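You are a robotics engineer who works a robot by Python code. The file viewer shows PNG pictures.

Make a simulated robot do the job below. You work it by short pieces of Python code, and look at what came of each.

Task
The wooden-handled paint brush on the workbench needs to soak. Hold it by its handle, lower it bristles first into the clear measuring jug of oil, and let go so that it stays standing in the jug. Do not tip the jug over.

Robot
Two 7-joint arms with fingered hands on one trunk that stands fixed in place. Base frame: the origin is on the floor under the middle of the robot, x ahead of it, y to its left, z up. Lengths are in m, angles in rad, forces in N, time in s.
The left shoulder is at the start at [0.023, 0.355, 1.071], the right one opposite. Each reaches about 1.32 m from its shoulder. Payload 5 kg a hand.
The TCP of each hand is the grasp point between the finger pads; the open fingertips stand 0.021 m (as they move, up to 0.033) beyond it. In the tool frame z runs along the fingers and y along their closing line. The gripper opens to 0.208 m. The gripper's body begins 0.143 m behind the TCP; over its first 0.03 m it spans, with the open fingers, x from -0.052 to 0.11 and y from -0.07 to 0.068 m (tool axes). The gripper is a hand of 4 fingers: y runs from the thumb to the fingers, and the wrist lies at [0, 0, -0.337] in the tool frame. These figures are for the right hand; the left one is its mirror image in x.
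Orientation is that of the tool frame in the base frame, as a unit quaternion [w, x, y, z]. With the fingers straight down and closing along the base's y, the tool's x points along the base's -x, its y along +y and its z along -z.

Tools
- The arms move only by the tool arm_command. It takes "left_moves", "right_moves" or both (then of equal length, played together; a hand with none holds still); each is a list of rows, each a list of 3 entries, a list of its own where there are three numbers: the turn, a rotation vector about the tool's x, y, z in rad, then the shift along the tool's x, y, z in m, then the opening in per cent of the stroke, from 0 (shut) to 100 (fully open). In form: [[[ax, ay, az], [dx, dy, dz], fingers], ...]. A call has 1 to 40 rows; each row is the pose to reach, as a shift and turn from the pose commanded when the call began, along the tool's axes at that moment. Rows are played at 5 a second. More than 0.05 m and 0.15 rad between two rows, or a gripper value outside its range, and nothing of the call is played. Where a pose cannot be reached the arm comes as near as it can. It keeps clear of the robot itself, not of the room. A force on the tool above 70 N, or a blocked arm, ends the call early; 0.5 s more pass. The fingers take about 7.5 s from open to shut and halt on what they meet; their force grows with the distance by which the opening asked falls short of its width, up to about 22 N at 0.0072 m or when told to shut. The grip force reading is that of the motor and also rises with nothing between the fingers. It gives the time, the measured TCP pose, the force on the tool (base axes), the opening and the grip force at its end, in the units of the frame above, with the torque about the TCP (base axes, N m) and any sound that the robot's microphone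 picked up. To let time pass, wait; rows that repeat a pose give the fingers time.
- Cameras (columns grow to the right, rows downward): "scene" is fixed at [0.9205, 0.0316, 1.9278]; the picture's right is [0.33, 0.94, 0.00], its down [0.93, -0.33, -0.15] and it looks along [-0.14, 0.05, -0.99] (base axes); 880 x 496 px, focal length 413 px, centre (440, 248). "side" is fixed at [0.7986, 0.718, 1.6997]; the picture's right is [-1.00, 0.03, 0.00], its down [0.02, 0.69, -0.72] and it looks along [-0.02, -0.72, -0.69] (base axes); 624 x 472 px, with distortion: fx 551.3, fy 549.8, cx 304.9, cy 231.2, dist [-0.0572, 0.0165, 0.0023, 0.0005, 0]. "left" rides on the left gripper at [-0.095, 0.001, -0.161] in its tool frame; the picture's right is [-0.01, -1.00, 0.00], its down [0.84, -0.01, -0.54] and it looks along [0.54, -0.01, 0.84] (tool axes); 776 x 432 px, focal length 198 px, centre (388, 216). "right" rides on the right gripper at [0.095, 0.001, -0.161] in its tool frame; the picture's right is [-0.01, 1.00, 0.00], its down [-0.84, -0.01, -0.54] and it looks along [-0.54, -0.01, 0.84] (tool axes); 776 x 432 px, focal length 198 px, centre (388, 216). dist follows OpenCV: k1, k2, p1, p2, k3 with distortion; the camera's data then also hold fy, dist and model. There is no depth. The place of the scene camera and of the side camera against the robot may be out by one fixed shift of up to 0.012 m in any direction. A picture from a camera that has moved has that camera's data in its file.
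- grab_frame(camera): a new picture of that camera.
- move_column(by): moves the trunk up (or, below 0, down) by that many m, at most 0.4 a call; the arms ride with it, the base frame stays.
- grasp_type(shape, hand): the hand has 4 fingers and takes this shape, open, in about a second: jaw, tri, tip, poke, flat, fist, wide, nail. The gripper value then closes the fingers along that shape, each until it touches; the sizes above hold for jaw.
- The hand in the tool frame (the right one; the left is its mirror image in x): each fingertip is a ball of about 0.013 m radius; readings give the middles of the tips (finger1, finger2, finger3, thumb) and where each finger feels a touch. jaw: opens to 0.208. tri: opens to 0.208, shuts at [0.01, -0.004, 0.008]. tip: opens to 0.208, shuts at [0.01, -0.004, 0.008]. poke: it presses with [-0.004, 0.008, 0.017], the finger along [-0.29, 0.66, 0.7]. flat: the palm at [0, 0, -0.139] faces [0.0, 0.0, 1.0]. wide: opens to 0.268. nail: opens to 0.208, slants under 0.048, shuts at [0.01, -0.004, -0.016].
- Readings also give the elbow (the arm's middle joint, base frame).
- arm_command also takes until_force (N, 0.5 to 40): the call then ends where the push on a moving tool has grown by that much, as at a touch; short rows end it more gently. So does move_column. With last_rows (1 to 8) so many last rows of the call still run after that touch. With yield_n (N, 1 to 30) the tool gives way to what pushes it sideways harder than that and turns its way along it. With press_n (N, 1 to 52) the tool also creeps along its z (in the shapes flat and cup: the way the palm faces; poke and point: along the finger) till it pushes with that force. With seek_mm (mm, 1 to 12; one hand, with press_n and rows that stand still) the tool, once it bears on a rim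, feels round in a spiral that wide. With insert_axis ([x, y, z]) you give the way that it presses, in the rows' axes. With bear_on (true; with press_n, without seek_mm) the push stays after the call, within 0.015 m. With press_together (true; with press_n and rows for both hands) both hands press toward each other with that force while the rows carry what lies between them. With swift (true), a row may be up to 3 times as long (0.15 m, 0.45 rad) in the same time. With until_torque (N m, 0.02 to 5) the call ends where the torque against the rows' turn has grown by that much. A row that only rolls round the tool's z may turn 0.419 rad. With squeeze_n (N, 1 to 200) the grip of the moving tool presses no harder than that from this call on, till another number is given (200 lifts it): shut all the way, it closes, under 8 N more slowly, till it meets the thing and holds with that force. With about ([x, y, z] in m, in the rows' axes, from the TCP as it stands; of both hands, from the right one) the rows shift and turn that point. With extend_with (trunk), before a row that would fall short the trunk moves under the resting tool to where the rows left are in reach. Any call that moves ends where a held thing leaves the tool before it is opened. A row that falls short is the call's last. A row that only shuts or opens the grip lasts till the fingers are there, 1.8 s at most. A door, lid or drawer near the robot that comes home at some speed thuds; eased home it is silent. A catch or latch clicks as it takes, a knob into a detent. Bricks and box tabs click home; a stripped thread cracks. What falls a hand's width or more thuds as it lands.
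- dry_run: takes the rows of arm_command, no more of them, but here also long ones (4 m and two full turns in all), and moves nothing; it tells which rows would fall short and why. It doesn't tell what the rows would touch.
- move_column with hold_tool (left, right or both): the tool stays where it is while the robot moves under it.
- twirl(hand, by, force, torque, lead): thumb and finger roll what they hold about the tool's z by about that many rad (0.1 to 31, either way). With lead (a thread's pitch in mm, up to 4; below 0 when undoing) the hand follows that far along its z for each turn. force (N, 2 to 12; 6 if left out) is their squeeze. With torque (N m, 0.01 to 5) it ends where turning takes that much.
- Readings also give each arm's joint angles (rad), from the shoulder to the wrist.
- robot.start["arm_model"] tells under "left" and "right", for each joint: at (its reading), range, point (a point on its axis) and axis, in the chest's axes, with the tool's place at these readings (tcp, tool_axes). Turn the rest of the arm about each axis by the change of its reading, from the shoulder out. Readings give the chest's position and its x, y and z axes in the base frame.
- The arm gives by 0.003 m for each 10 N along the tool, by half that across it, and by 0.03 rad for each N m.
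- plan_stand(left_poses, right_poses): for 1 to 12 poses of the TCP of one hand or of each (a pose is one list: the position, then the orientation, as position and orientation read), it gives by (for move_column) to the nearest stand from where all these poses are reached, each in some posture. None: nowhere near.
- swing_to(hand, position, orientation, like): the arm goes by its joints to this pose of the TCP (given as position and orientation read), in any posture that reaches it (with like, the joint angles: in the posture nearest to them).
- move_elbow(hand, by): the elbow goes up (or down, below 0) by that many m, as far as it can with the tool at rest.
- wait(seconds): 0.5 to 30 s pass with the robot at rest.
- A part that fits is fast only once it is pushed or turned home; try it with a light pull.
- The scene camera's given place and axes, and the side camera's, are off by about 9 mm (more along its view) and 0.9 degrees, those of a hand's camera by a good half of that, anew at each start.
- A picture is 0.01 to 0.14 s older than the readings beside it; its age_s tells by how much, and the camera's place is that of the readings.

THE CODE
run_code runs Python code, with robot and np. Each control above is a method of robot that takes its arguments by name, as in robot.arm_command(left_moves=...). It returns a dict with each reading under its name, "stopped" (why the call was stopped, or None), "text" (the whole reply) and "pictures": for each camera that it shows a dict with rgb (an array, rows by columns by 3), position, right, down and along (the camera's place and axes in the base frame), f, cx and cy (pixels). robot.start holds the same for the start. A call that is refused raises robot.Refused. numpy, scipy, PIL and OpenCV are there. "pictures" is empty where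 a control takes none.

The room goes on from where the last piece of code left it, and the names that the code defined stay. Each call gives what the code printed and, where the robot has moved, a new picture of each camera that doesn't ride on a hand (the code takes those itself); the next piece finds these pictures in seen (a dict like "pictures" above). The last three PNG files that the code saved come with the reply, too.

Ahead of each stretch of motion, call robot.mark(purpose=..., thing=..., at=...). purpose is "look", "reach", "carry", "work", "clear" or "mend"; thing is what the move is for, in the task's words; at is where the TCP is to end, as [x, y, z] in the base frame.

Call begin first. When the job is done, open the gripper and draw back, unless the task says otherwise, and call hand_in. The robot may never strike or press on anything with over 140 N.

Request:
begin()

```text
The code runs in /workdir/runs/start0.
time: 0.0
left_position: [0.5079, 0.2602, 1.2461]
left_orientation: [-0.001, -0.087, 0.996, 0.001]
left_force: [-0.3, 0.7, -0.2]
left_torque: [0.0, -0.04, 0.02]
left_opening: 0.2078
left_grip_force: 0.2
left_shape: jaw
left_fingertips: [[-0.0289, 0.1171, 0.0084], [0.0285, 0.1162, 0.0084], [0.0289, -0.1166, 0.0081], [-0.029, -0.1177, 0.0078]]
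left_joint angles: [2.327, 0.663, -1.475, 1.677, -0.873, 2.011, -0.188]
left_elbow: [0.3329, 0.6379, 1.3604]
right_position: [0.5493, -0.1581, 1.2511]
right_orientation: [0.0, -0.087, 0.996, 0.0]
right_force: [1.3, -0.3, -0.3]
right_torque: [0.02, -0.02, -0.03]
right_opening: 0.208
right_grip_force: 0.0
right_shape: jaw
right_fingertips: [[0.0292, 0.1156, 0.0092], [-0.0283, 0.1164, 0.0099], [-0.0295, -0.116, 0.009], [0.0293, -0.1167, 0.0076]]
right_joint angles: [2.353, 0.461, -1.56, 1.517, -0.869, 1.929, 2.588]
right_elbow: [0.3626, -0.5505, 1.4018]
trunk travel left (down, up): [-0.449, 0.172]
chest position: [0.0031, -0.0007, 1.0707]
chest axes: [[0.9999, 0.0, -0.0124], [0.0, 1.0, 0.0], [0.0124, 0.0, 0.9999]]
at 0 s; pictures: scene, side
```

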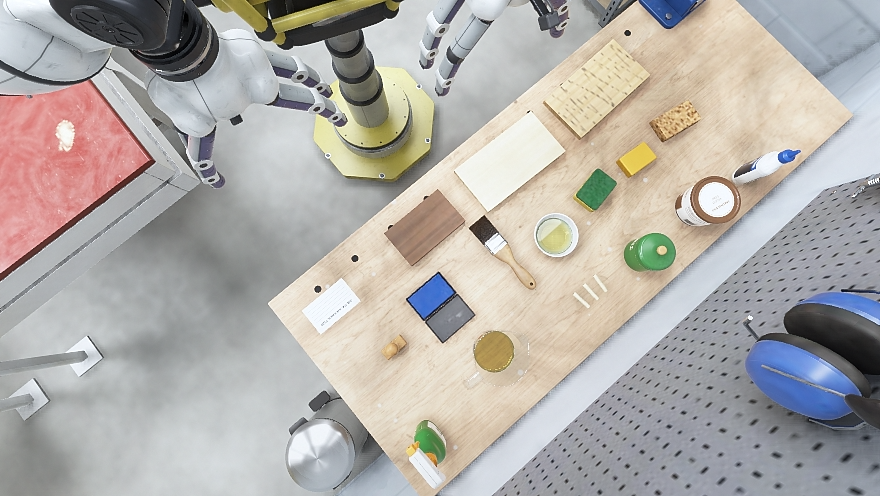

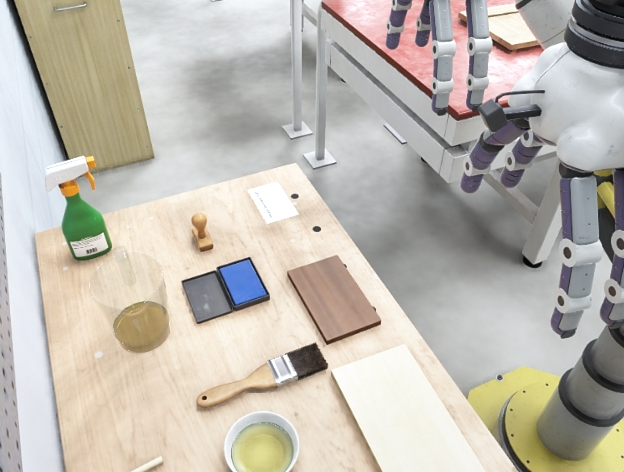

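```python
from PIL import Image
import cv2
S=robot.start
print(S.keys())
for k,p in S['pictures'].items():
    print(k,{a:(b if a!='rgb' else b.shape) for a,b in p.items()})
print(S['arm_model'])
def crop(p,box,s,name):
    im=Image.fromarray(np.asarray(p['rgb']).astype('uint8')).crop(box)
    im=im.resize((im.width*s,im.height*s),Image.BICUBIC); im.save(name)
crop(S['pictures']['scene'],(440,190,600,400),6,'a.png')
crop(S['pictures']['side'],(70,230,350,472),4,'b.png')
```

```text
dict_keys(['stopped', 'text', 'time', 'left_position', 'left_orientation', 'left_force', 'left_torque', 'left_opening', 'left_grip_force', 'left_shape', 'left_fingertips', 'left_joint angles', 'left_elbow', 'right_position', 'right_orientation', 'right_force', 'right_torque', 'right_opening', 'right_grip_force', 'right_shape', 'right_fingertips', 'right_joint angles', 'right_elbow', 'trunk travel left (down, up)', 'chest position', 'chest axes', 'pictures', 'arm_model'])
scene {'position': array([0.9205, 0.0316, 1.9278]), 'right': array([0.3314, 0.9435, 0.    ]), 'down': array([ 0.9326, -0.3275, -0.1516]), 'along': array([-0.1431,  0.0502, -0.9884]), 'f': 412.9, 'cx': 440.0, 'cy': 248.0, 'age_s': 0.106, 'rgb': (496, 880, 3)}
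right {'position': array([ 0.4567, -0.1718,  1.413 ]), 'right': array([-0.1616,  0.9869,  0.0017]), 'down': array([0.8308, 0.1351, 0.5398]), 'along': array([ 0.5326,  0.0887, -0.8417]), 'f': 198.1, 'cx': 388.0, 'cy': 216.0, 'age_s': 0.048, 'rgb': (432, 776, 3)}
left {'position': array([0.6018, 0.2802, 1.4062]), 'right': array([ 1.871e-01, -9.823e-01,  8.000e-04]), 'down': array([-0.8279, -0.1573,  0.5384]), 'along': array([-0.5288, -0.1015, -0.8427]), 'f': 198.1, 'cx': 388.0, 'cy': 216.0, 'age_s': 0.035, 'rgb': (432, 776, 3)}
side {'position': array([0.7986, 0.718 , 1.6997]), 'right': array([-0.9995,  0.0331,  0.    ]), 'down': array([ 0.023 ,  0.6936, -0.72  ]), 'along': array([-0.0239, -0.7196, -0.694 ]), 'f': 551.3, 'cx': 304.9, 'cy': 231.2, 'fy': 549.8, 'dist': array([-0.0572,  0.0165,  0.0023,  0.0005,  0.    ]), 'model': 'radial', 'age_s': 0.065, 'rgb': (472, 624, 3)}
{'left': {'at': [2.3267, 0.66357, -1.47498, 1.67813, -0.87214, 2.00992, -0.18937], 'range': [[-1.15192, 2.96706], [-0.40143, 2.56563], [-2.56563, 2.56563], [0.03491, 2.51327], [-2.86234, 2.86234], [-2.00713, 2.00713], [-3.00197, 3.00197]], 'point': [[0.02, 0.2686, 0.0], [0.02, 0.3553, 0.0], [0.1077, 0.4495, 0.0826], [0.3263, 0.6401, 0.2936], [0.3967, 0.5324, 0.3801], [0.4982, 0.262, 0.5175], [0.4988, 0.2619, 0.4625]], 'axis': [[0.0, -1.0, 0.0], [-0.6859, 0.0, 0.7277], [-0.5733, -0.616, -0.5403], [0.7256, -0.0753, -0.684], [-0.317, 0.8456, -0.4295], [0.9343, 0.3562, 0.0116], [-0.0125, 0.0004, 0.9999]], 'slides': [False, False, False, False, False, False, False], 'tcp': [0.5024, 0.2618, 0.1804], 'tool_axes': [[-0.9847, -0.174, -0.0123], [-0.174, 0.9847, -0.0026], [0.0125, -0.0004, -0.9999]]}, 'right': {'at': [2.35235, 0.46164, -1.55963, 1.51617, -0.86917, 1.92929, 2.58832], 'range': [[-1.15192, 2.96706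], [-0.40143, 2.56563], [-2.56563, 2.56563], [0.03491, 2.51327], [-2.86234, 2.86234], [-2.00713, 2.00713], [-3.00197, 3.00197]], 'point': [[0.02, -0.2686, 0.0], [0.02, -0.3553, 0.0], [0.1172, -0.4234, 0.0964], [0.3554, -0.549, 0.3333], [0.4299, -0.4364, 0.4096], [0.5395, -0.1583, 0.5233], [0.5402, -0.1583, 0.4683]], 'axis': [[0.0, -1.0, 0.0], [0.7044, 0.0, -0.7098], [0.6355, -0.4454, 0.6307], [-0.7078, -0.0099, 0.7063], [0.3426, 0.8696, 0.3555], [-0.9287, 0.3706, -0.0116], [0.0127, 0.0004, -0.9999]], 'slides': [False, False, False, False, False, False, False], 'tcp': [0.5437, -0.1581, 0.1862], 'tool_axes': [[-0.9849, -0.1728, -0.0125], [-0.1728, 0.985, -0.0018], [0.0127, 0.0004, -0.9999]]}}
at 0 s; pictures: a.png, b.png
```

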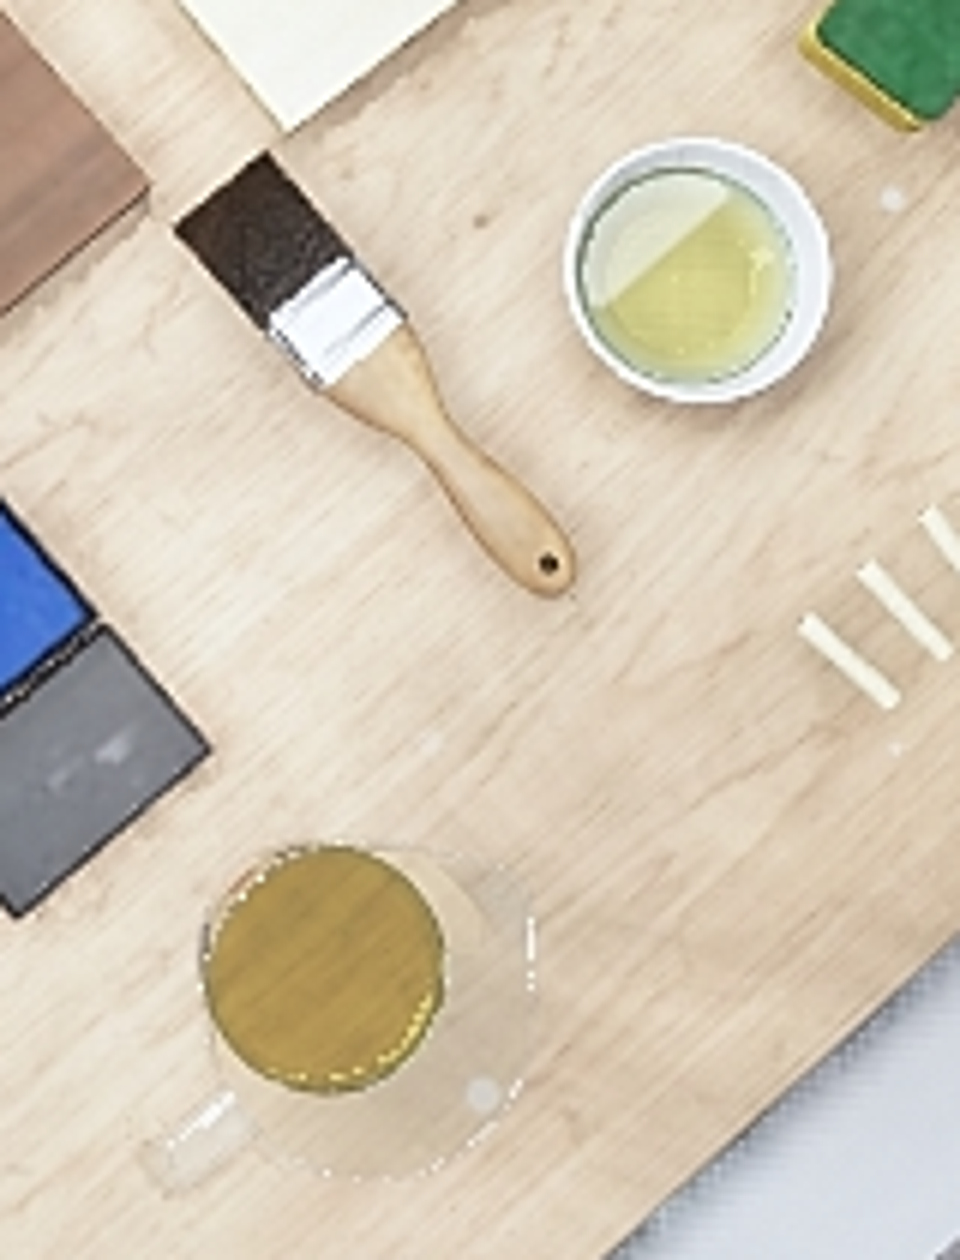

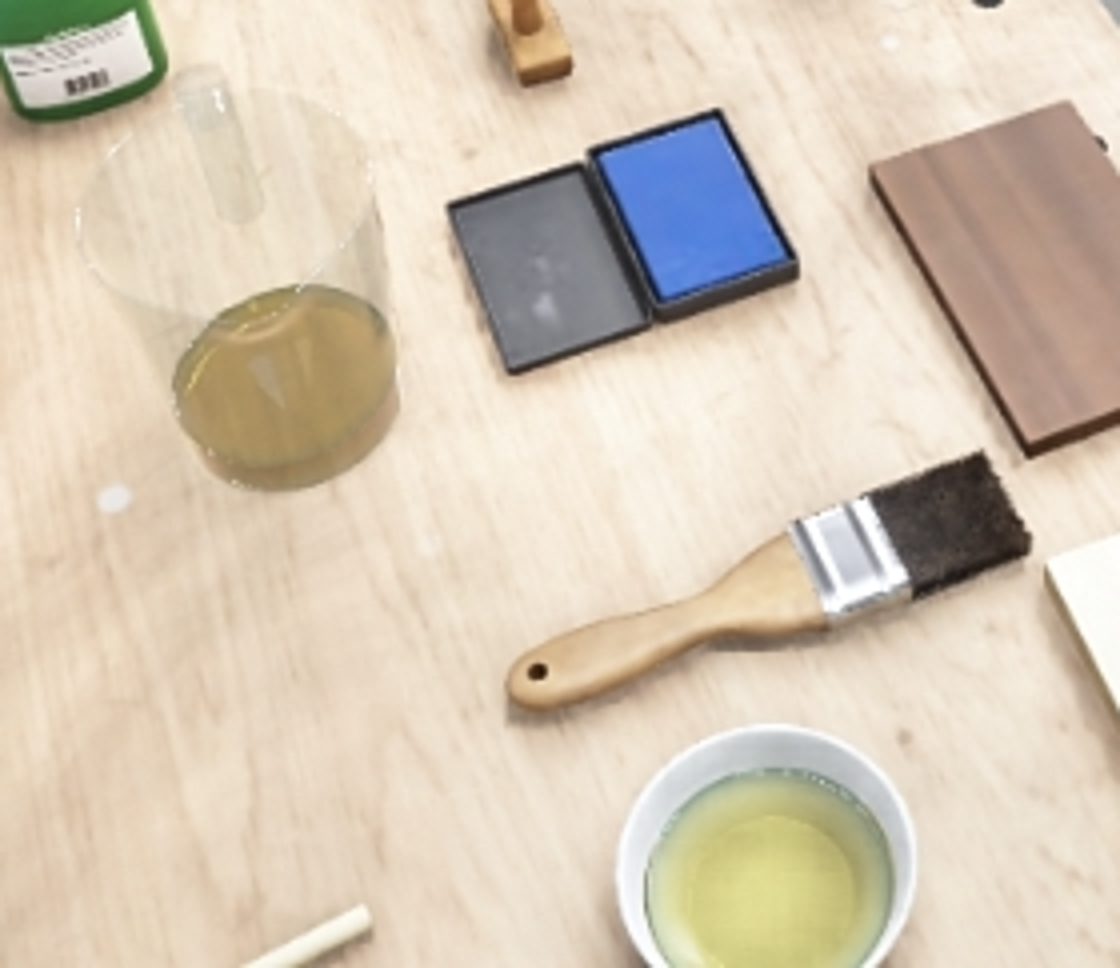

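```python
np.set_printoptions(precision=4,suppress=True)
def ray(p,u,v):
    if 'dist' in p:
        K=np.array([[p['f'],0,p['cx']],[0,p['fy'],p['cy']],[0,0,1.]])
        x,y=cv2.undistortPoints(np.array([[[u,v]]],float),K,np.array(p['dist'],float))[0,0]
    else:
        x,y=(u-p['cx'])/p['f'],(v-p['cy'])/p['f']
    d=x*np.array(p['right'])+y*np.array(p['down'])+np.array(p['along'])
    return np.array(p['position']),d/np.linalg.norm(d)
def proj(p,X):
    X=np.atleast_2d(X)-np.array(p['position'])
    c=np.c_[X@p['right'],X@p['down'],X@p['along']]
    if 'dist' in p:
        K=np.array([[p['f'],0,p['cx']],[0,p['fy'],p['cy']],[0,0,1.]])
        return cv2.projectPoints(c,np.zeros(3),np.zeros(3),K,np.array(p['dist'],float))[0][:,0]
    return np.c_[c[:,0]/c[:,2]*p['f']+p['cx'],c[:,1]/c[:,2]*p['f']+p['cy']]
def tri(*rs):
    A=np.zeros((3,3));b=np.zeros(3)
    for o,d in rs:
        M=np.eye(3)-np.outer(d,d);A+=M;b+=M@o
    X=np.linalg.solve(A,b)
    return X,[round(float(np.linalg.norm(np.cross(X-o,d))),4) for o,d in rs]
def onz(r,z):
    o,d=r; return o+d*(z-o[2])/d[2]
P0=S['pictures']
sc=lambda x,y:(440+x/6-.5,190+y/6-.5)
sd=lambda x,y:(70+x/4-.5,230+y/4-.5)
pairs={'hole':(sc(548,564),sd(537,671)),
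'br1':(sc(176,231),sd(983,452)),'br2':(sc(268,151),sd(1031,538)),
'fer1':(sc(320,388),sd(790,524)),'fer2':(sc(404,318),sd(832,613)),
'spot':(sc(483,1095),sd(115,498)),'knot':(sc(481,221),sd(905,738)),
'spot2':(sc(432,744),sd(428,546)),
'walnut':(sc(149,186),sd(1030,445)),'pale':(sc(288,131),sd(1046,564)),
'pad1':(sc(211,748),sd(511,371)),'pad2':(sc(17,917),sd(447,206)),
'dowel':(sc(806,622),sd(366,914)),
'oil':(sc(325,968),sd(285,377)),'rim':(sc(372,1012),sd(226,203)),
'corner':((268,303),(296,163)),'dog1':((317.5,289),(294.5,196)),'dog2':((354.5,258.5),(316.5,229))}
for k,(a,b) in pairs.items(): print(k,*tri(ray(P0['scene'],*a),ray(P0['side'],*b)))
crop(P0['left'],(0,0,776,432),2,'a.png');crop(P0['right'],(0,0,776,432),2,'b.png')
```

```text
hole [0.9376 0.2678 0.9046] [0.0071, 0.0071]
br1 [0.7557 0.1699 0.9064] [0.0071, 0.0071]
br2 [0.7378 0.2171 0.9126] [0.0075, 0.0075]
fer1 [0.838  0.2039 0.9069] [0.007, 0.007]
fer2 [0.8212 0.247  0.9076] [0.0062, 0.0062]
spot [1.1316 0.1697 0.8863] [0.0086, 0.0086]
knot [0.7923 0.2955 0.8945] [0.0068, 0.0068]
spot2 [0.9918 0.1992 0.8895] [0.0076, 0.0076]
walnut [0.7344 0.1659 0.9053] [0.0079, 0.0079]
pale [0.7322 0.2284 0.9106] [0.0076, 0.0076]
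pad1 [0.9639 0.112  0.8948] [0.0087, 0.0087]
pad2 [1.003  0.0145 0.8973] [0.0103, 0.0103]
dowel [0.9944 0.3619 0.8964] [0.006, 0.006]
oil [1.0602 0.1244 0.9103] [0.0088, 0.0088]
rim [1.0626 0.1238 1.0261] [0.0063, 0.0063]
corner [ 0.7723 -0.3617  0.8941] [0.0126, 0.0126]
dog1 [ 0.7791 -0.236   0.895 ] [0.0118, 0.0118]
dog2 [ 0.7356 -0.1264  0.8946] [0.0108, 0.0108]
at 0 s; pictures: a.png, b.png
```

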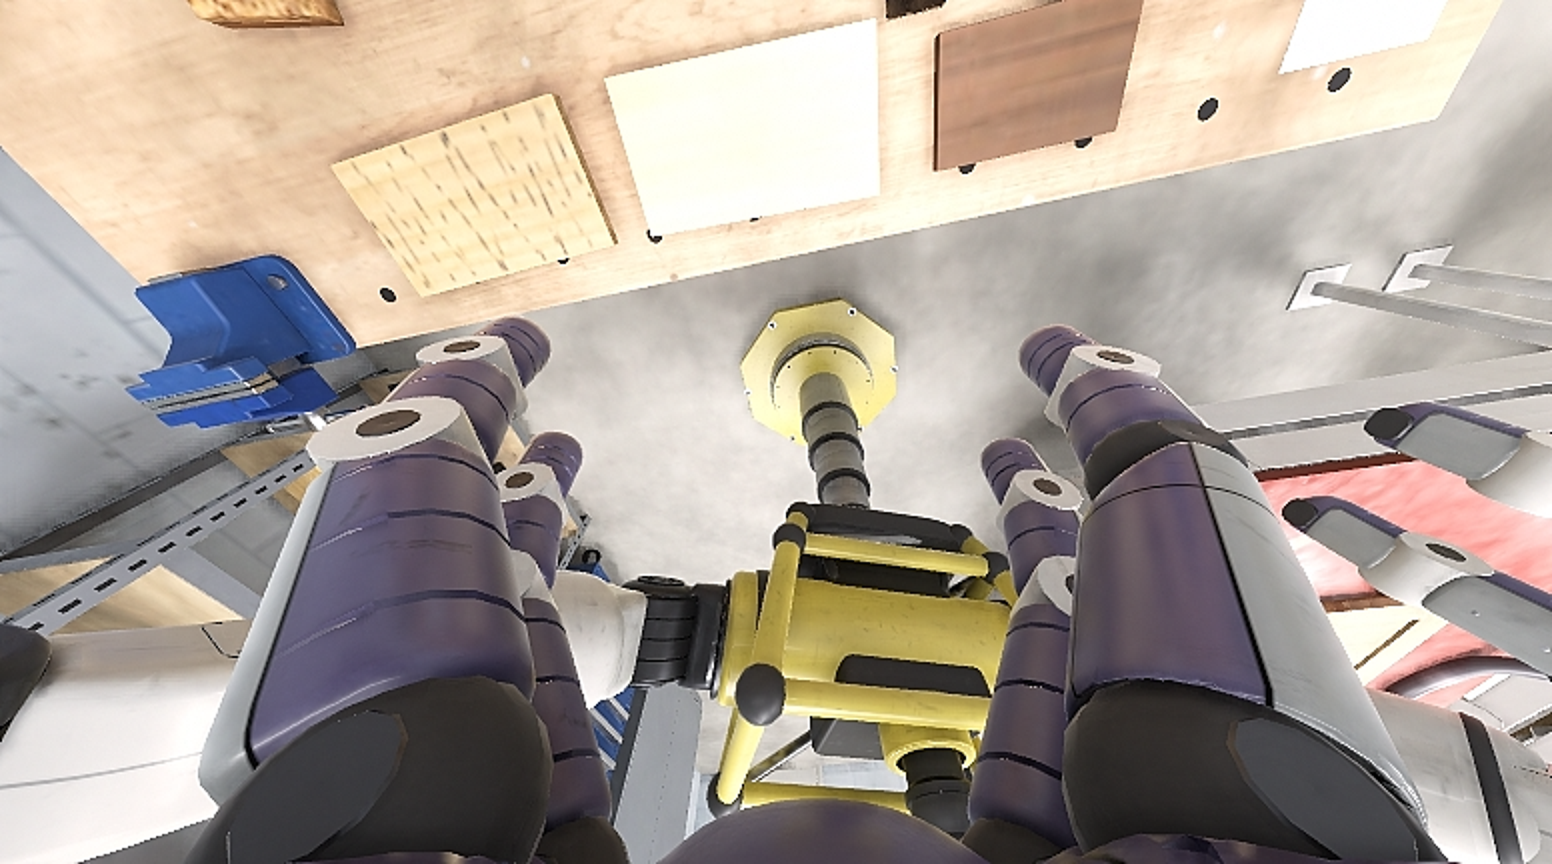

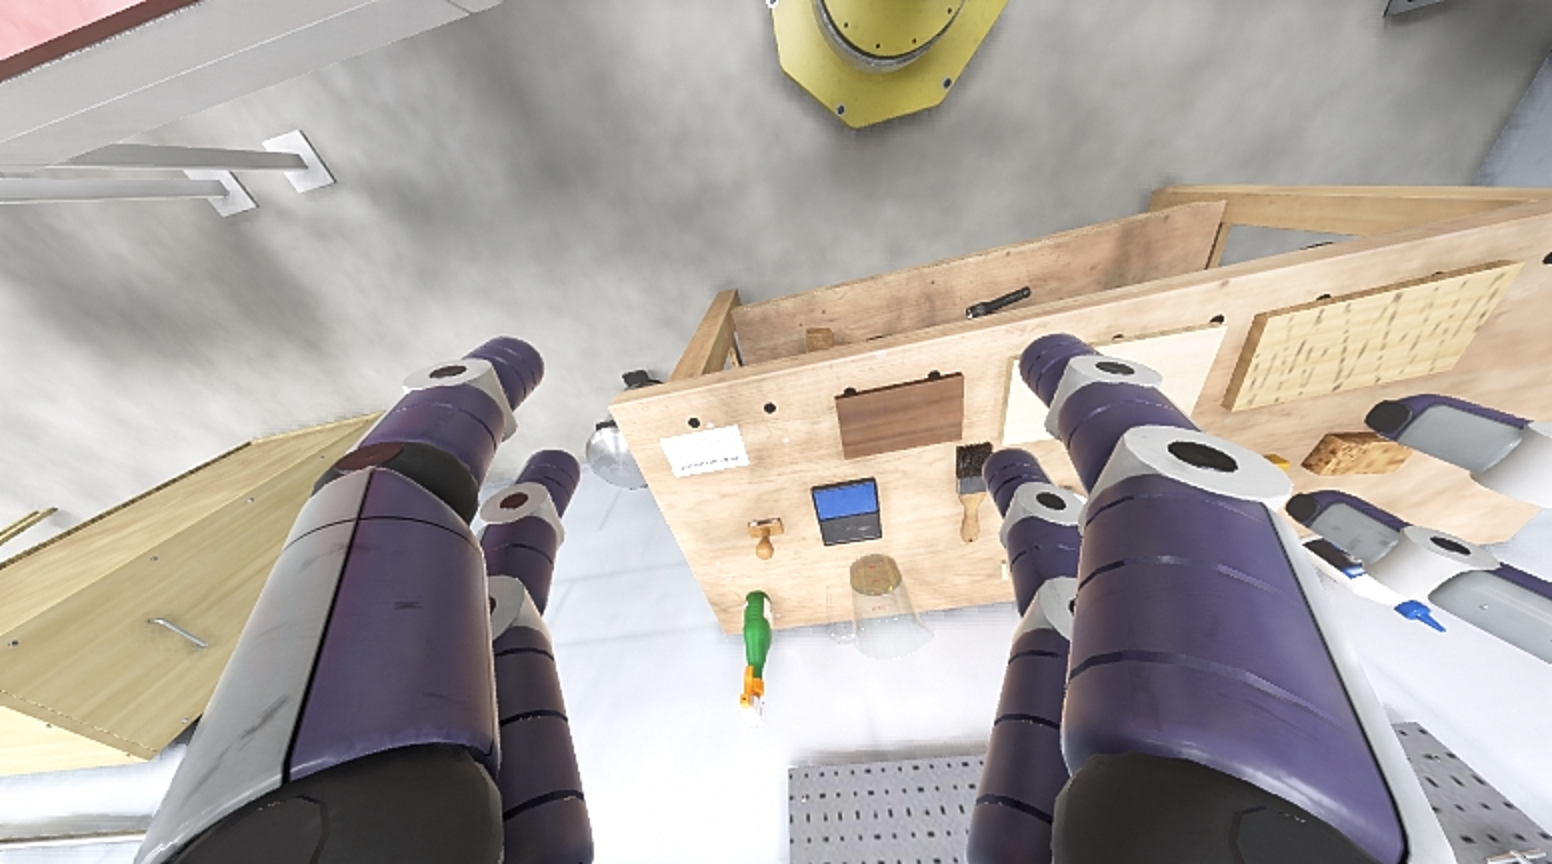

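```python
def grab(cam,n=1):
    ps=[robot.grab_frame(camera=cam)['pictures'][cam] for _ in range(n)]
    p=dict(ps[-1]); p['rgb']=np.mean([np.asarray(q['rgb'],float) for q in ps],0); return p
A={c:grab(c,3) for c in ['scene','side','left','right']}
def zoom(p,box,s,name,gain=1,grid=10,pts=None):
    from PIL import ImageDraw
    a=np.asarray(p['rgb'],float)[box[1]:box[3],box[0]:box[2]]
    if gain!=1:
        m=np.median(a,axis=(0,1)); a=(a-m)*gain+170
    im=Image.fromarray(np.clip(a,0,255).astype('uint8'))
    im=im.resize((im.width*s,im.height*s),Image.BICUBIC)
    d=ImageDraw.Draw(im)
    if pts is not None:
        for u,v in pts:
            x,y=(u+.5-box[0])*s,(v+.5-box[1])*s; d.ellipse([x-1.5,y-1.5,x+1.5,y+1.5],fill=(255,0,0))
    im.save(name)
zoom(A['scene'],(455,320,545,400),11,'a.png',3)
zoom(A['side'],(80,235,185,360),9,'b.png',3)
zoom(A['right'],(395,210,505,340),9,'c.png',2)
```

```text
at 0 s; pictures: a.png, b.png, c.png
```

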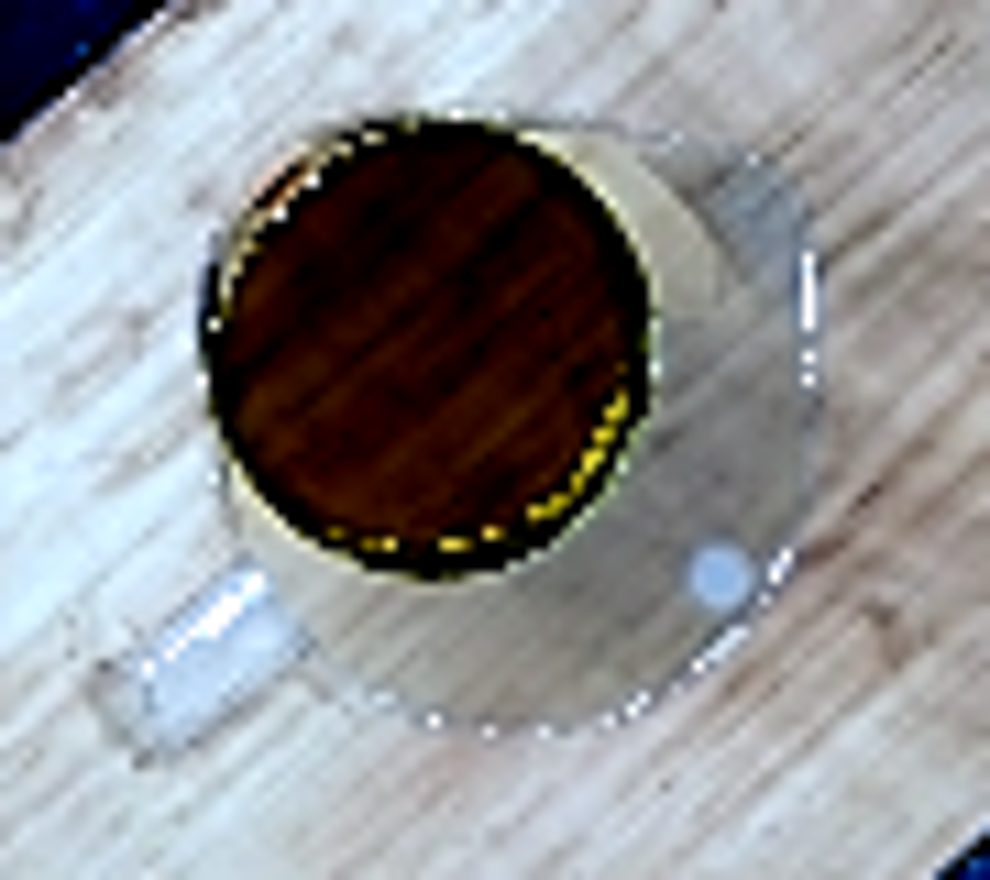

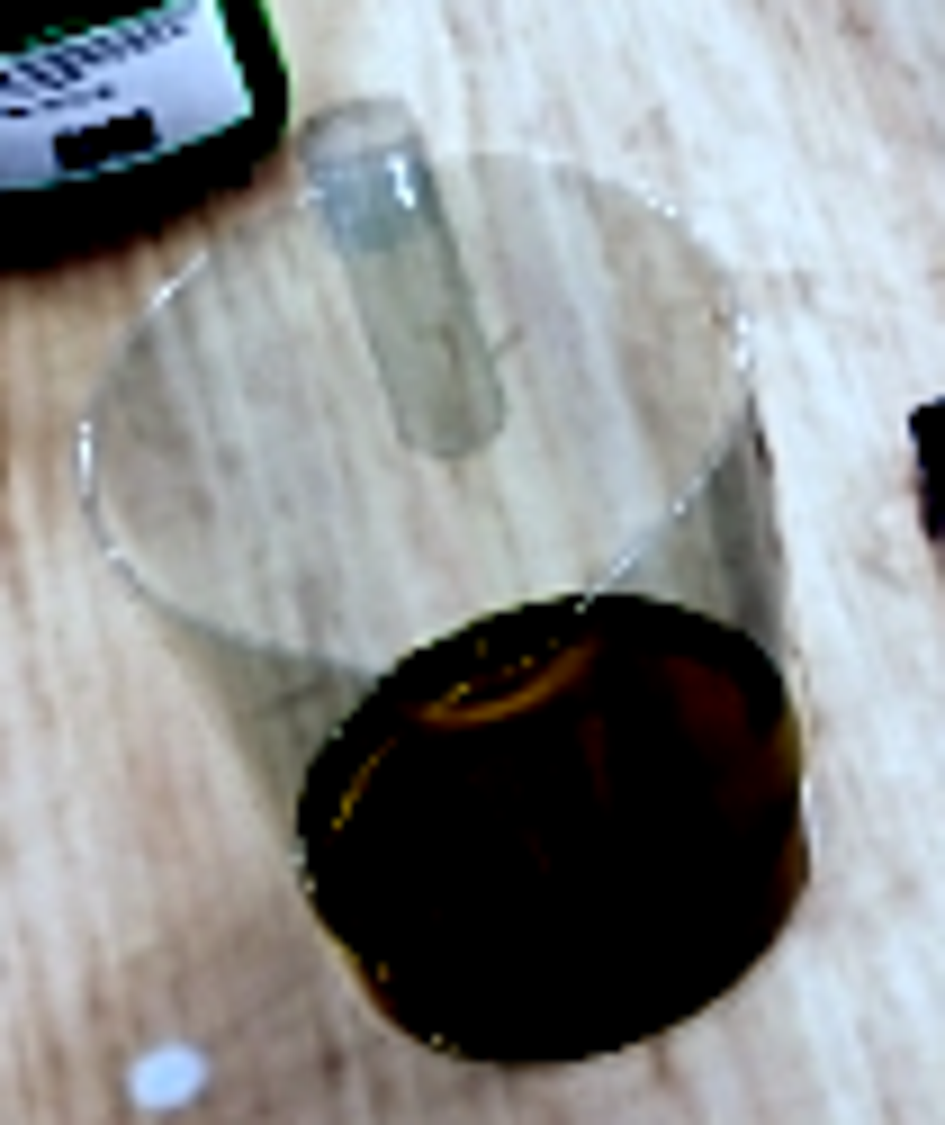

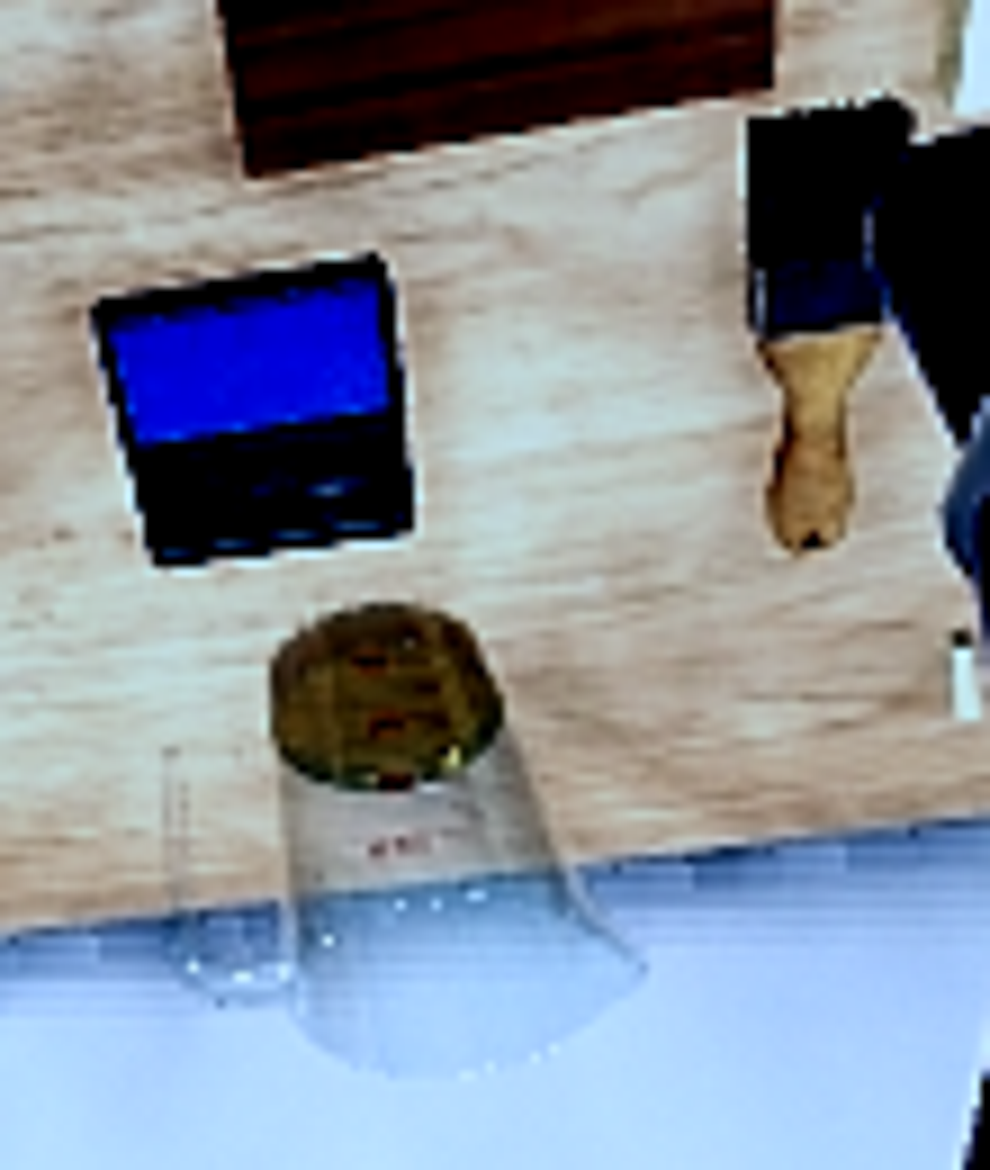

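```python
from scipy.spatial.transform import Rotation as Ro, Slerp
from scipy.optimize import least_squares
h2=lambda x,y:(x/2-.5,y/2-.5)
def blob(p,uv,r=6,dark=True):
    g=np.asarray(p['rgb'],float)[...,1]
    u,v=uv
    for _ in range(2):
        u0,v0=int(round(u)),int(round(v))
        w=g[v0-r:v0+r+1,u0-r:u0+r+1]
        bg=np.median(np.r_[w[0],w[-1],w[:,0],w[:,-1]])
        m=np.clip(bg-w-25,0,100)
        yy,xx=np.mgrid[-r:r+1,-r:r+1]
        u,v=u0+(m*xx).sum()/m.sum(),v0+(m*yy).sum()/m.sum()
    return (u,v)
rc=lambda x,y:(395+x/9-.5,210+y/9-.5)
obs={}
for k,(a,b) in pairs.items():
    if k in('oil','rim'):continue
    obs[k]={'scene':a,'side':b}
for k,l,r in [('dog1',(1338,79),(694,422)),('dog2',(1207,108),(769,408))]:
    obs[k]['left']=h2(*l);obs[k]['right']=h2(*r)
    for c in obs[k]: obs[k][c]=blob(A[c],obs[k][c],8 if c=='left' else 6)
    print(k,obs[k])
obs['corner'].update(left=h2(1439,118),right=h2(610,406))
obs['walnut'].update(left=h2(940,33),right=rc(772,88))
obs['pale'].update(left=h2(876,18),right=h2(1003,444))
obs['pad1'].update(right=rc(413,532));obs['pad2'].update(right=rc(155,567))
obs['hole'].update(right=rc(812,540))
obs['wal2']={'scene':(438.5,189),'side':(381,320),'left':h2(939,169),'right':h2(962,376)}
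obs['wal3']={'scene':(384.5,233),'side':(337,254.7),'left':h2(1116,130),'right':h2(836,399)}
obs['pale2']={'scene':(454,171),'side':(404,344),'left':h2(879,194)}
obs['pale3']={'scene':(565.5,151),'left':h2(606,77)}
obs['pale4']={'scene':(532,111),'left':h2(651,236),'right':h2(1226,326)}
obs['oak1']={'scene':(650,74),'left':h2(332,164)}
obs['oak2']={'scene':(613.5,38.5),'left':h2(421,296),'right':h2(1523,263)}
obs['dog9']={'scene':blob(A['scene'],(627,33)),'left':blob(A['left'],h2(388,295))}
obs['card1']={'scene':(360,300),'side':(298,214),'left':h2(1280,73),'right':h2(738,425)}
flat=['spot','knot','spot2','corner','dog1','dog2','dog9','card1']
def adj(p,d,hand=False):
    q=dict(p);M=np.array([p['right'],p['down'],p['along']]).T
    u,_,vt=np.linalg.svd(M);M=u@vt
    M2=M@Ro.from_rotvec(d[3:]).as_matrix()
    q['position']=np.array(p['position'])+M@d[:3];q['right'],q['down'],q['along']=M2.T
    return q
cams=['scene','side','left','right']
camof=lambda v:v.rstrip('0123456789')
known={}
def bundle(zb=None):
    names=[k for k in obs if k not in known]
    X0=np.array([tri(*[ray(A[c],*uv) for c,uv in obs[k].items()])[0] for k in names])
    def res(x,pr=False):
        D=dict(zip(cams,x[:24].reshape(4,6)));z=x[24];X=dict(zip(names,x[25:].reshape(-1,3)));X.update(known)
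        C={v:adj(A[v],D[camof(v)]) for v in A}
        r=[]
        for k in obs:
            for c,uv in obs[k].items():
                e=proj(C[c],X[k])[0]-.5-uv
                r+=list(e/.5)
                if pr and np.abs(e).max()>1:print('res',k,c,e)
            if k in flat:r.append((X[k][2]-z)/.0005)
        for c in cams:
            s=(.008,.009) if c in cams[:2] else (.003,.005)
            r+=list(D[c][:3]/s[0])+list(D[c][3:]/s[1])
        if zb is not None:r.append((z-zb)/.0007)
        if pr:return D,z,X,C
        return np.array(r)
    s=least_squares(res,np.r_[np.zeros(24),.89,X0.ravel()],loss='soft_l1',f_scale=2,x_scale=.01)
    D,z,X,C=res(s.x,True)
    for c in C: C[c]['cx']-=.5;C[c]['cy']-=.5
    return D,z,X,C
D,zb,X,C=bundle()
print(D,zb)
for k in X:print(k,X[k])
```

```text
dog1 {'scene': (np.float64(317.38228969006957), np.float64(288.773265865486)), 'side': (np.float64(294.36216618789234), np.float64(195.89280774550485)), 'left': (np.float64(669.212180974478), np.float64(39.400850734725445)), 'right': (np.float64(346.6052405498282), np.float64(210.94022050400918))}
dog2 {'scene': (np.float64(354.38572695035464), np.float64(258.0418439716312)), 'side': (np.float64(316.3831503088538), np.float64(228.56820521619767)), 'left': (np.float64(603.4419151940439), np.float64(54.243121817637245)), 'right': (np.float64(384.4550577627501), np.float64(203.58312200619892))}
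res card1 scene [-18.0659 -21.3537]
{'scene': array([-0.0007,  0.0026, -0.0013, -0.0136, -0.0064, -0.0124]), 'side': array([-0.0009, -0.0019,  0.0077,  0.0057,  0.0027,  0.0063]), 'left': array([-0.0022,  0.0025, -0.0026,  0.0004, -0.0039, -0.001 ]), 'right': array([-0.0009, -0.0012,  0.003 ,  0.0081, -0.011 , -0.004 ])} 0.8885081109229362
hole [0.9435 0.2572 0.9031]
br1 [0.7611 0.1576 0.8998]
br2 [0.7433 0.205  0.9054]
fer1 [0.8438 0.1923 0.9025]
fer2 [0.8267 0.2354 0.9027]
spot [1.1374 0.1598 0.8886]
knot [0.7981 0.2838 0.8885]
spot2 [0.9979 0.1884 0.8885]
walnut [0.7406 0.155  0.9006]
pale [0.7379 0.2173 0.905 ]
pad1 [0.9705 0.1018 0.8954]
pad2 [1.0101 0.0035 0.8968]
dowel [0.9998 0.3512 0.8956]
corner [ 0.7796 -0.3788  0.8884]
dog1 [ 0.7859 -0.2514  0.8884]
dog2 [ 0.7416 -0.1407  0.8885]
wal2 [0.6414 0.115  0.9011]
wal3 [ 0.7062 -0.0495  0.9014]
pale2 [0.6086 0.1698 0.9031]
pale3 [0.6514 0.4599 0.9048]
pale4 [0.5198 0.4157 0.9032]
oak1 [0.5264 0.7447 0.9092]
oak2 [0.3982 0.6941 0.9061]
dog9 [0.385  0.7485 0.8885]
card1 [ 0.7804 -0.1864  0.8886]
at 0 s; pictures: none, as the robot has not moved
```

```python
obs['card1']['scene']=(342,278)
D,zb,X,C=bundle();print(zb)
ja=lambda x,y:(455+x/11-.5,320+y/11-.5)
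jb=lambda x,y:(80+x/9-.5,235+y/9-.5)
rim={'scene':[ja(*p) for p in [(213,325),(278,213),(312,180),(372,137),(230,490),(385,702),(434,720),(489,731),(545,731),(632,708),(720,652),(780,570),(812,460)]],
'side':[jb(*p) for p in [(86,450),(115,558),(165,298),(200,260),(480,153),(600,175),(668,210),(741,345),(680,510),(725,450)]],
'right':[rc(*p) for p in [(328,940),(402,904),(437,903),(477,895),(465,1076),(492,1066),(330,1045)]]}
oil={'scene':[ja(*p) for p in [(655,340),(440,580),(600,500),(590,185),(280,520)]],'side':[jb(*p) for p in [(610,595),(300,820),(400,665),(740,635),(335,735)]]}
base={'side':[jb(*p) for p in [(530,1063),(700,1000),(790,900),(420,1035),(620,1045)]],'right':[rc(385,602),rc(320,620),rc(450,615)]}
def rj(x):
    cx,cy,zr,Rr,zo,Roil,Rb=x;r=[]
    for pts,z,R in[(rim,zr,Rr),(oil,zo,Roil),(base,zb+.003,Rb)]:
        for c in pts:
            for uv in pts[c]: r.append(np.linalg.norm(onz(ray(C[c],*uv),z)[:2]-[cx,cy])-R)
    return np.array(r)
s=least_squares(rj,[1.06,.11,1.02,.06,.91,.05,.048]);print(s.x,s.fun);JUG=s.x
# rectified brush
b0=(X['br1']+X['br2'])/2;h=X['hole']-b0;h[2]=0;h/=np.linalg.norm(h);w=np.array([-h[1],h[0],0]);print(b0,h,np.degrees(np.arctan2(h[1],h[0])))
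def rect(p,z,name=None,s0=-.02,s1=.25,w0=-.05,w1=.1,k=4000):
    ss,ww=np.meshgrid(np.arange(s0,s1,1/k),np.arange(w1,w0,-1/k))
    Pp=b0+ss[...,None]*h+ww[...,None]*w;Pp[...,2]=z
    uv=proj(p,Pp.reshape(-1,3)).reshape(*ss.shape,2).astype('float32')
    im=cv2.remap(np.asarray(p['rgb']).astype('float32'),uv[...,0],uv[...,1],cv2.INTER_CUBIC).clip(0,255).astype('uint8')
    for s_ in np.arange(np.ceil(s0*100)/100,s1,.01):
        for w_ in np.arange(np.ceil(w0*100)/100,w1,.01):
            cv2.circle(im,(int(round((s_-s0)*k)),int(round((w1-w_)*k))),2 if abs(w_)<1e-6 or round(s_*100)%5==0 else 1,(255,0,0),-1)
    if name:Image.fromarray(im).save(name)
    return im
rect(C['scene'],zb+.009,'a.png');rect(C['side'],zb+.009,'b.png')
print('far edge',[onz(ray(C['scene'],*p),zb) for p in [(440,490),(852,116)]])
print('bowl',tri(ray(C['scene'],*sc(697,270)),ray(C['side'],*sd(767,862))))
print('spray',tri(ray(C['scene'],412,449),ray(C['side'],91,162)))
```

```text
0.8896103682019637
[1.0652 0.1151 1.0341 0.0583 0.9163 0.0489 0.0455] [ 0.0009 -0.0005 -0.0009 -0.0007 -0.0022  0.0012  0.001   0.0011  0.0011
  0.0007  0.0007  0.0002 -0.0004 -0.001  -0.0003 -0.0019 -0.0007  0.0016
  0.0002 -0.0001 -0.0004  0.0015  0.0018 -0.0002  0.0008 -0.0026  0.0007
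  0.0025 -0.0014 -0.0029 -0.001   0.0008 -0.0007 -0.0005  0.0014  0.0007
 -0.0005 -0.0001  0.0005 -0.0007  0.0008 -0.0013 -0.0005  0.0002  0.
  0.0006 -0.001   0.0012]
[0.7521 0.1814 0.9032] [0.9293 0.3692 0.    ] 21.669181638391812
far edge [array([ 1.3291, -0.1096,  0.8896]), array([0.7987, 1.2185, 0.8896])]
bowl (array([0.8494, 0.3509, 0.9278]), [0.0, 0.0])
spray (array([ 1.1583, -0.1083,  1.1039]), [0.0018, 0.0018])
at 0 s; pictures: a.png, b.png
```

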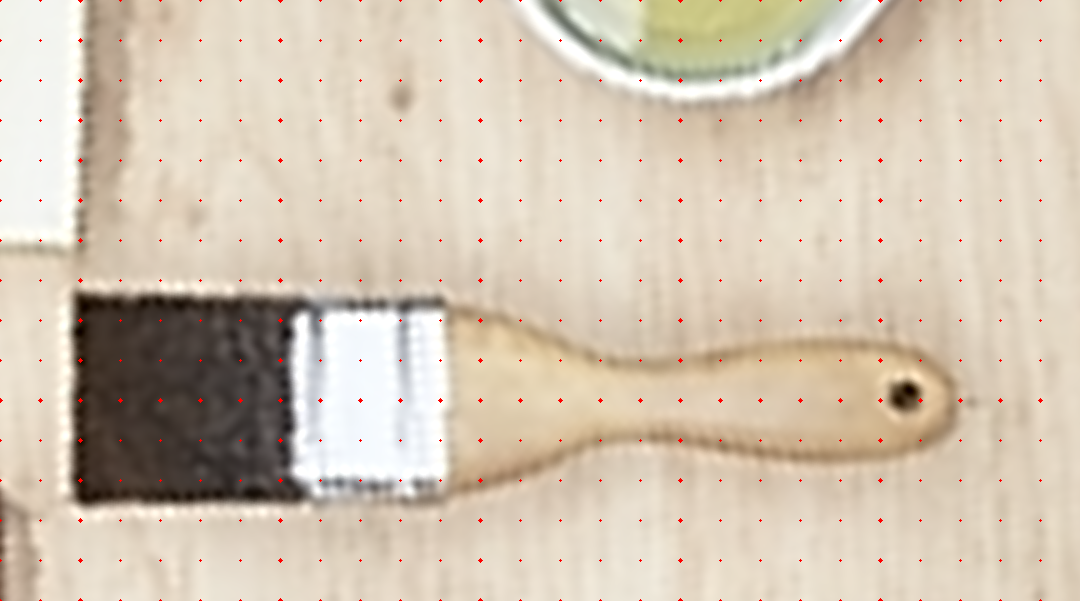

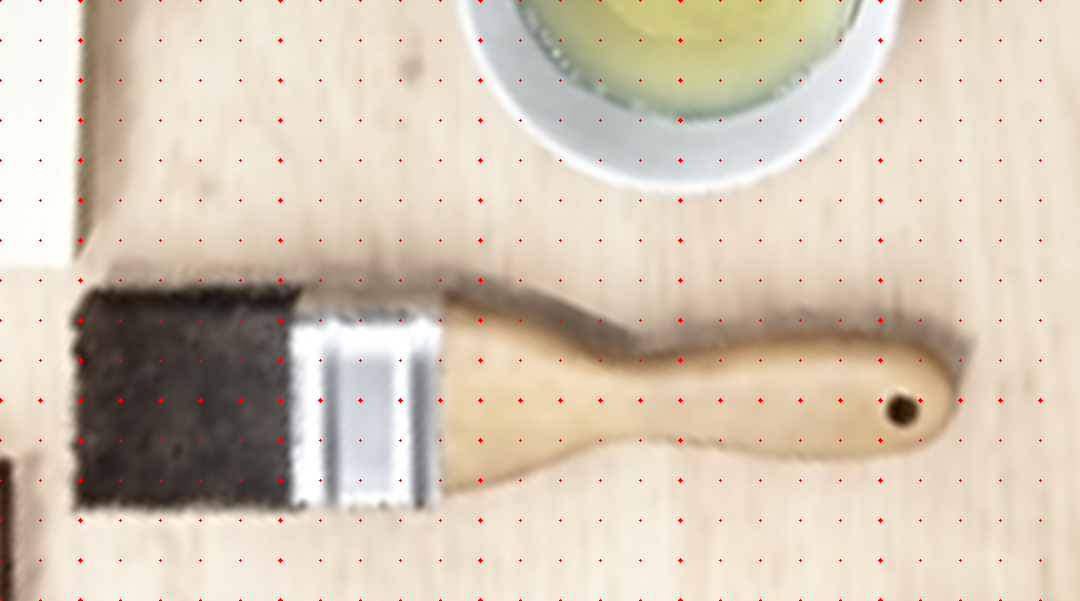

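```python
Z=np.array([0,0,1.])
def q2R(q): return Ro.from_quat([q[1],q[2],q[3],q[0]]).as_matrix()
def R2q(R): x,y,z,w_=Ro.from_matrix(R).as_quat(); return [w_,x,y,z]
def Rtool(head,pitch):
    a,b=np.radians(head),np.radians(pitch)
    f=np.array([np.cos(a),np.sin(a),0]);y=np.array([-np.sin(a),np.cos(a),0])
    z=f*np.cos(b)-Z*np.sin(b); return np.c_[np.cross(y,z),y,z]
cmd=[np.array(S['left_position']),q2R(S['left_orientation'])]
def rows(poses):
    p0,R0=cmd
    return [[Ro.from_matrix(R0.T@R).as_rotvec().tolist(),(R0.T@(p-p0)).tolist(),float(g)] for p,R,g in poses]
def show(r):
    print('stopped:',r['stopped'])
    print('\n'.join(l for l in r['text'].split('\n') if not l.startswith('right')))
def go(poses,**kw):
    global last
    last=r=robot.arm_command(left_moves=rows(poses),**kw)
    if r['stopped'] or 'press_n' in kw: cmd[:]=[np.array(r['left_position']),q2R(r['left_orientation'])]
    else: cmd[:]=[poses[-1][0],poses[-1][1]]
    show(r);return r
sm=lambda t:t*t*(3-2*t)
def sl(R0,R1,t): return R0@Ro.from_rotvec(Ro.from_matrix(R0.T@R1).as_rotvec()*t).as_matrix()
def bez(P,t):
    P=[np.array(p,float) for p in P]
    while len(P)>1:P=[a*(1-t)+b*t for a,b in zip(P,P[1:])]
    return P[0]
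HD=np.degrees(np.arctan2(h[1],h[0]))
def at(s_,z): p=b0+s_*h; p[2]=z; return p
Rg=Rtool(HD,90)
J=np.array([JUG[0],JUG[1],zb])
print(robot.plan_stand(left_poses=[list(p)+R2q(R) for p,R in [(at(.2,1.0),Rg),(at(.22,.91),Rg),(J+.04*h+.4*Z,Rtool(HD,15)),(J+.06*h+.21*Z,Rtool(HD,27))]])['text'])
hov=at(.195,1.0)
N=28
path=[(bez([cmd[0],hov+[-.08,0,.16],hov],sm(t)),sl(cmd[1],Rg,sm(t)),100-77.5*min(1,t*1.05)) for t in np.arange(1,N+1)/N]
print(robot.dry_run(left_moves=rows(path+[(at(.22,.91),Rg,22)]))['text'])
```

```text
by: None
every row is in reach
left fingertips at the last pose, as now bent (base frame): [[0.941, 0.383, 0.903], [0.887, 0.362, 0.902], [0.973, 0.144, 0.903], [1.027, 0.166, 0.903]]
at 0 s; pictures: scene, side
```

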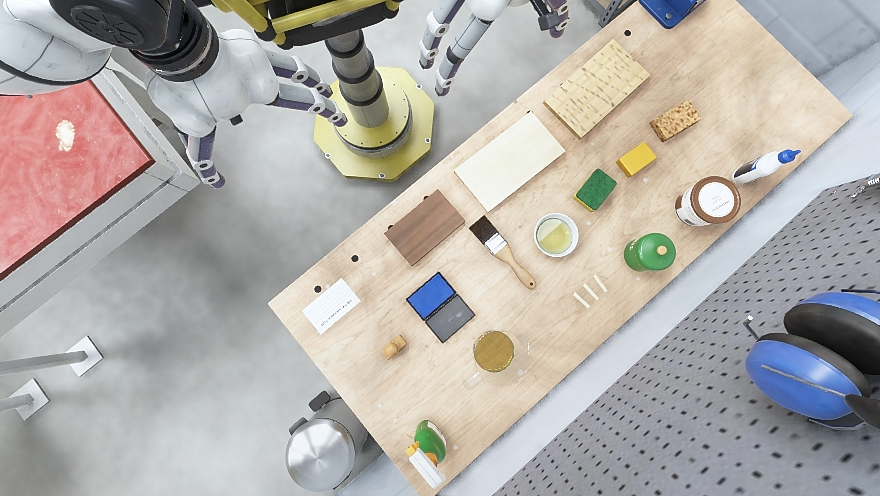

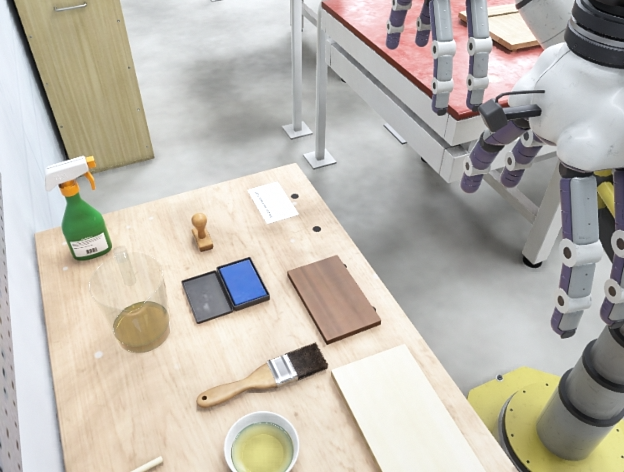

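```python
T=[(at(.2,1.0),Rg),(at(.22,.91),Rg),(J+.04*h+.4*Z,Rtool(HD,15)),(J+.06*h+.21*Z,Rtool(HD,27))]
for p,R in T:
    print(p,robot.plan_stand(left_poses=[[float(x) for x in list(p)+R2q(R)]])['text'])
for hd in (HD,5,-10):
    f=Rtool(hd,0)[:,2]
    pp=path[3::4]+[(at(.22,.91),Rg,22),(at(.17,1.05),Rtool(HD,50),0),(at(.15,1.2),Rtool(hd,25),0),(J+.04*f+.4*Z,Rtool(hd,15),0),(J+.06*f+.21*Z,Rtool(hd,27),0)]
    print(hd,robot.dry_run(left_moves=rows(pp))['text'])
```

```text
[0.938  0.2552 1.    ] by: None
[0.9566 0.2626 0.91  ] by: None
[1.1023 0.1298 1.2896] by: 0.1
[1.1209 0.1372 1.0996] by: 0.1
21.669181638391812 every row is in reach
left fingertips at the last pose, as now bent (base frame): [[1.097, 0.255, 1.123], [1.072, 0.245, 1.071], [1.159, 0.028, 1.072], [1.183, 0.038, 1.124]]
5 every row is in reach
left fingertips at the last pose, as now bent (base frame): [[1.135, 0.24, 1.123], [1.109, 0.238, 1.071], [1.129, 0.005, 1.072], [1.156, 0.007, 1.124]]
-10 every row is in reach
left fingertips at the last pose, as now bent (base frame): [[1.165, 0.218, 1.123], [1.139, 0.223, 1.071], [1.098, -0.008, 1.072], [1.124, -0.012, 1.124]]
at 0 s; pictures: scene, side
```

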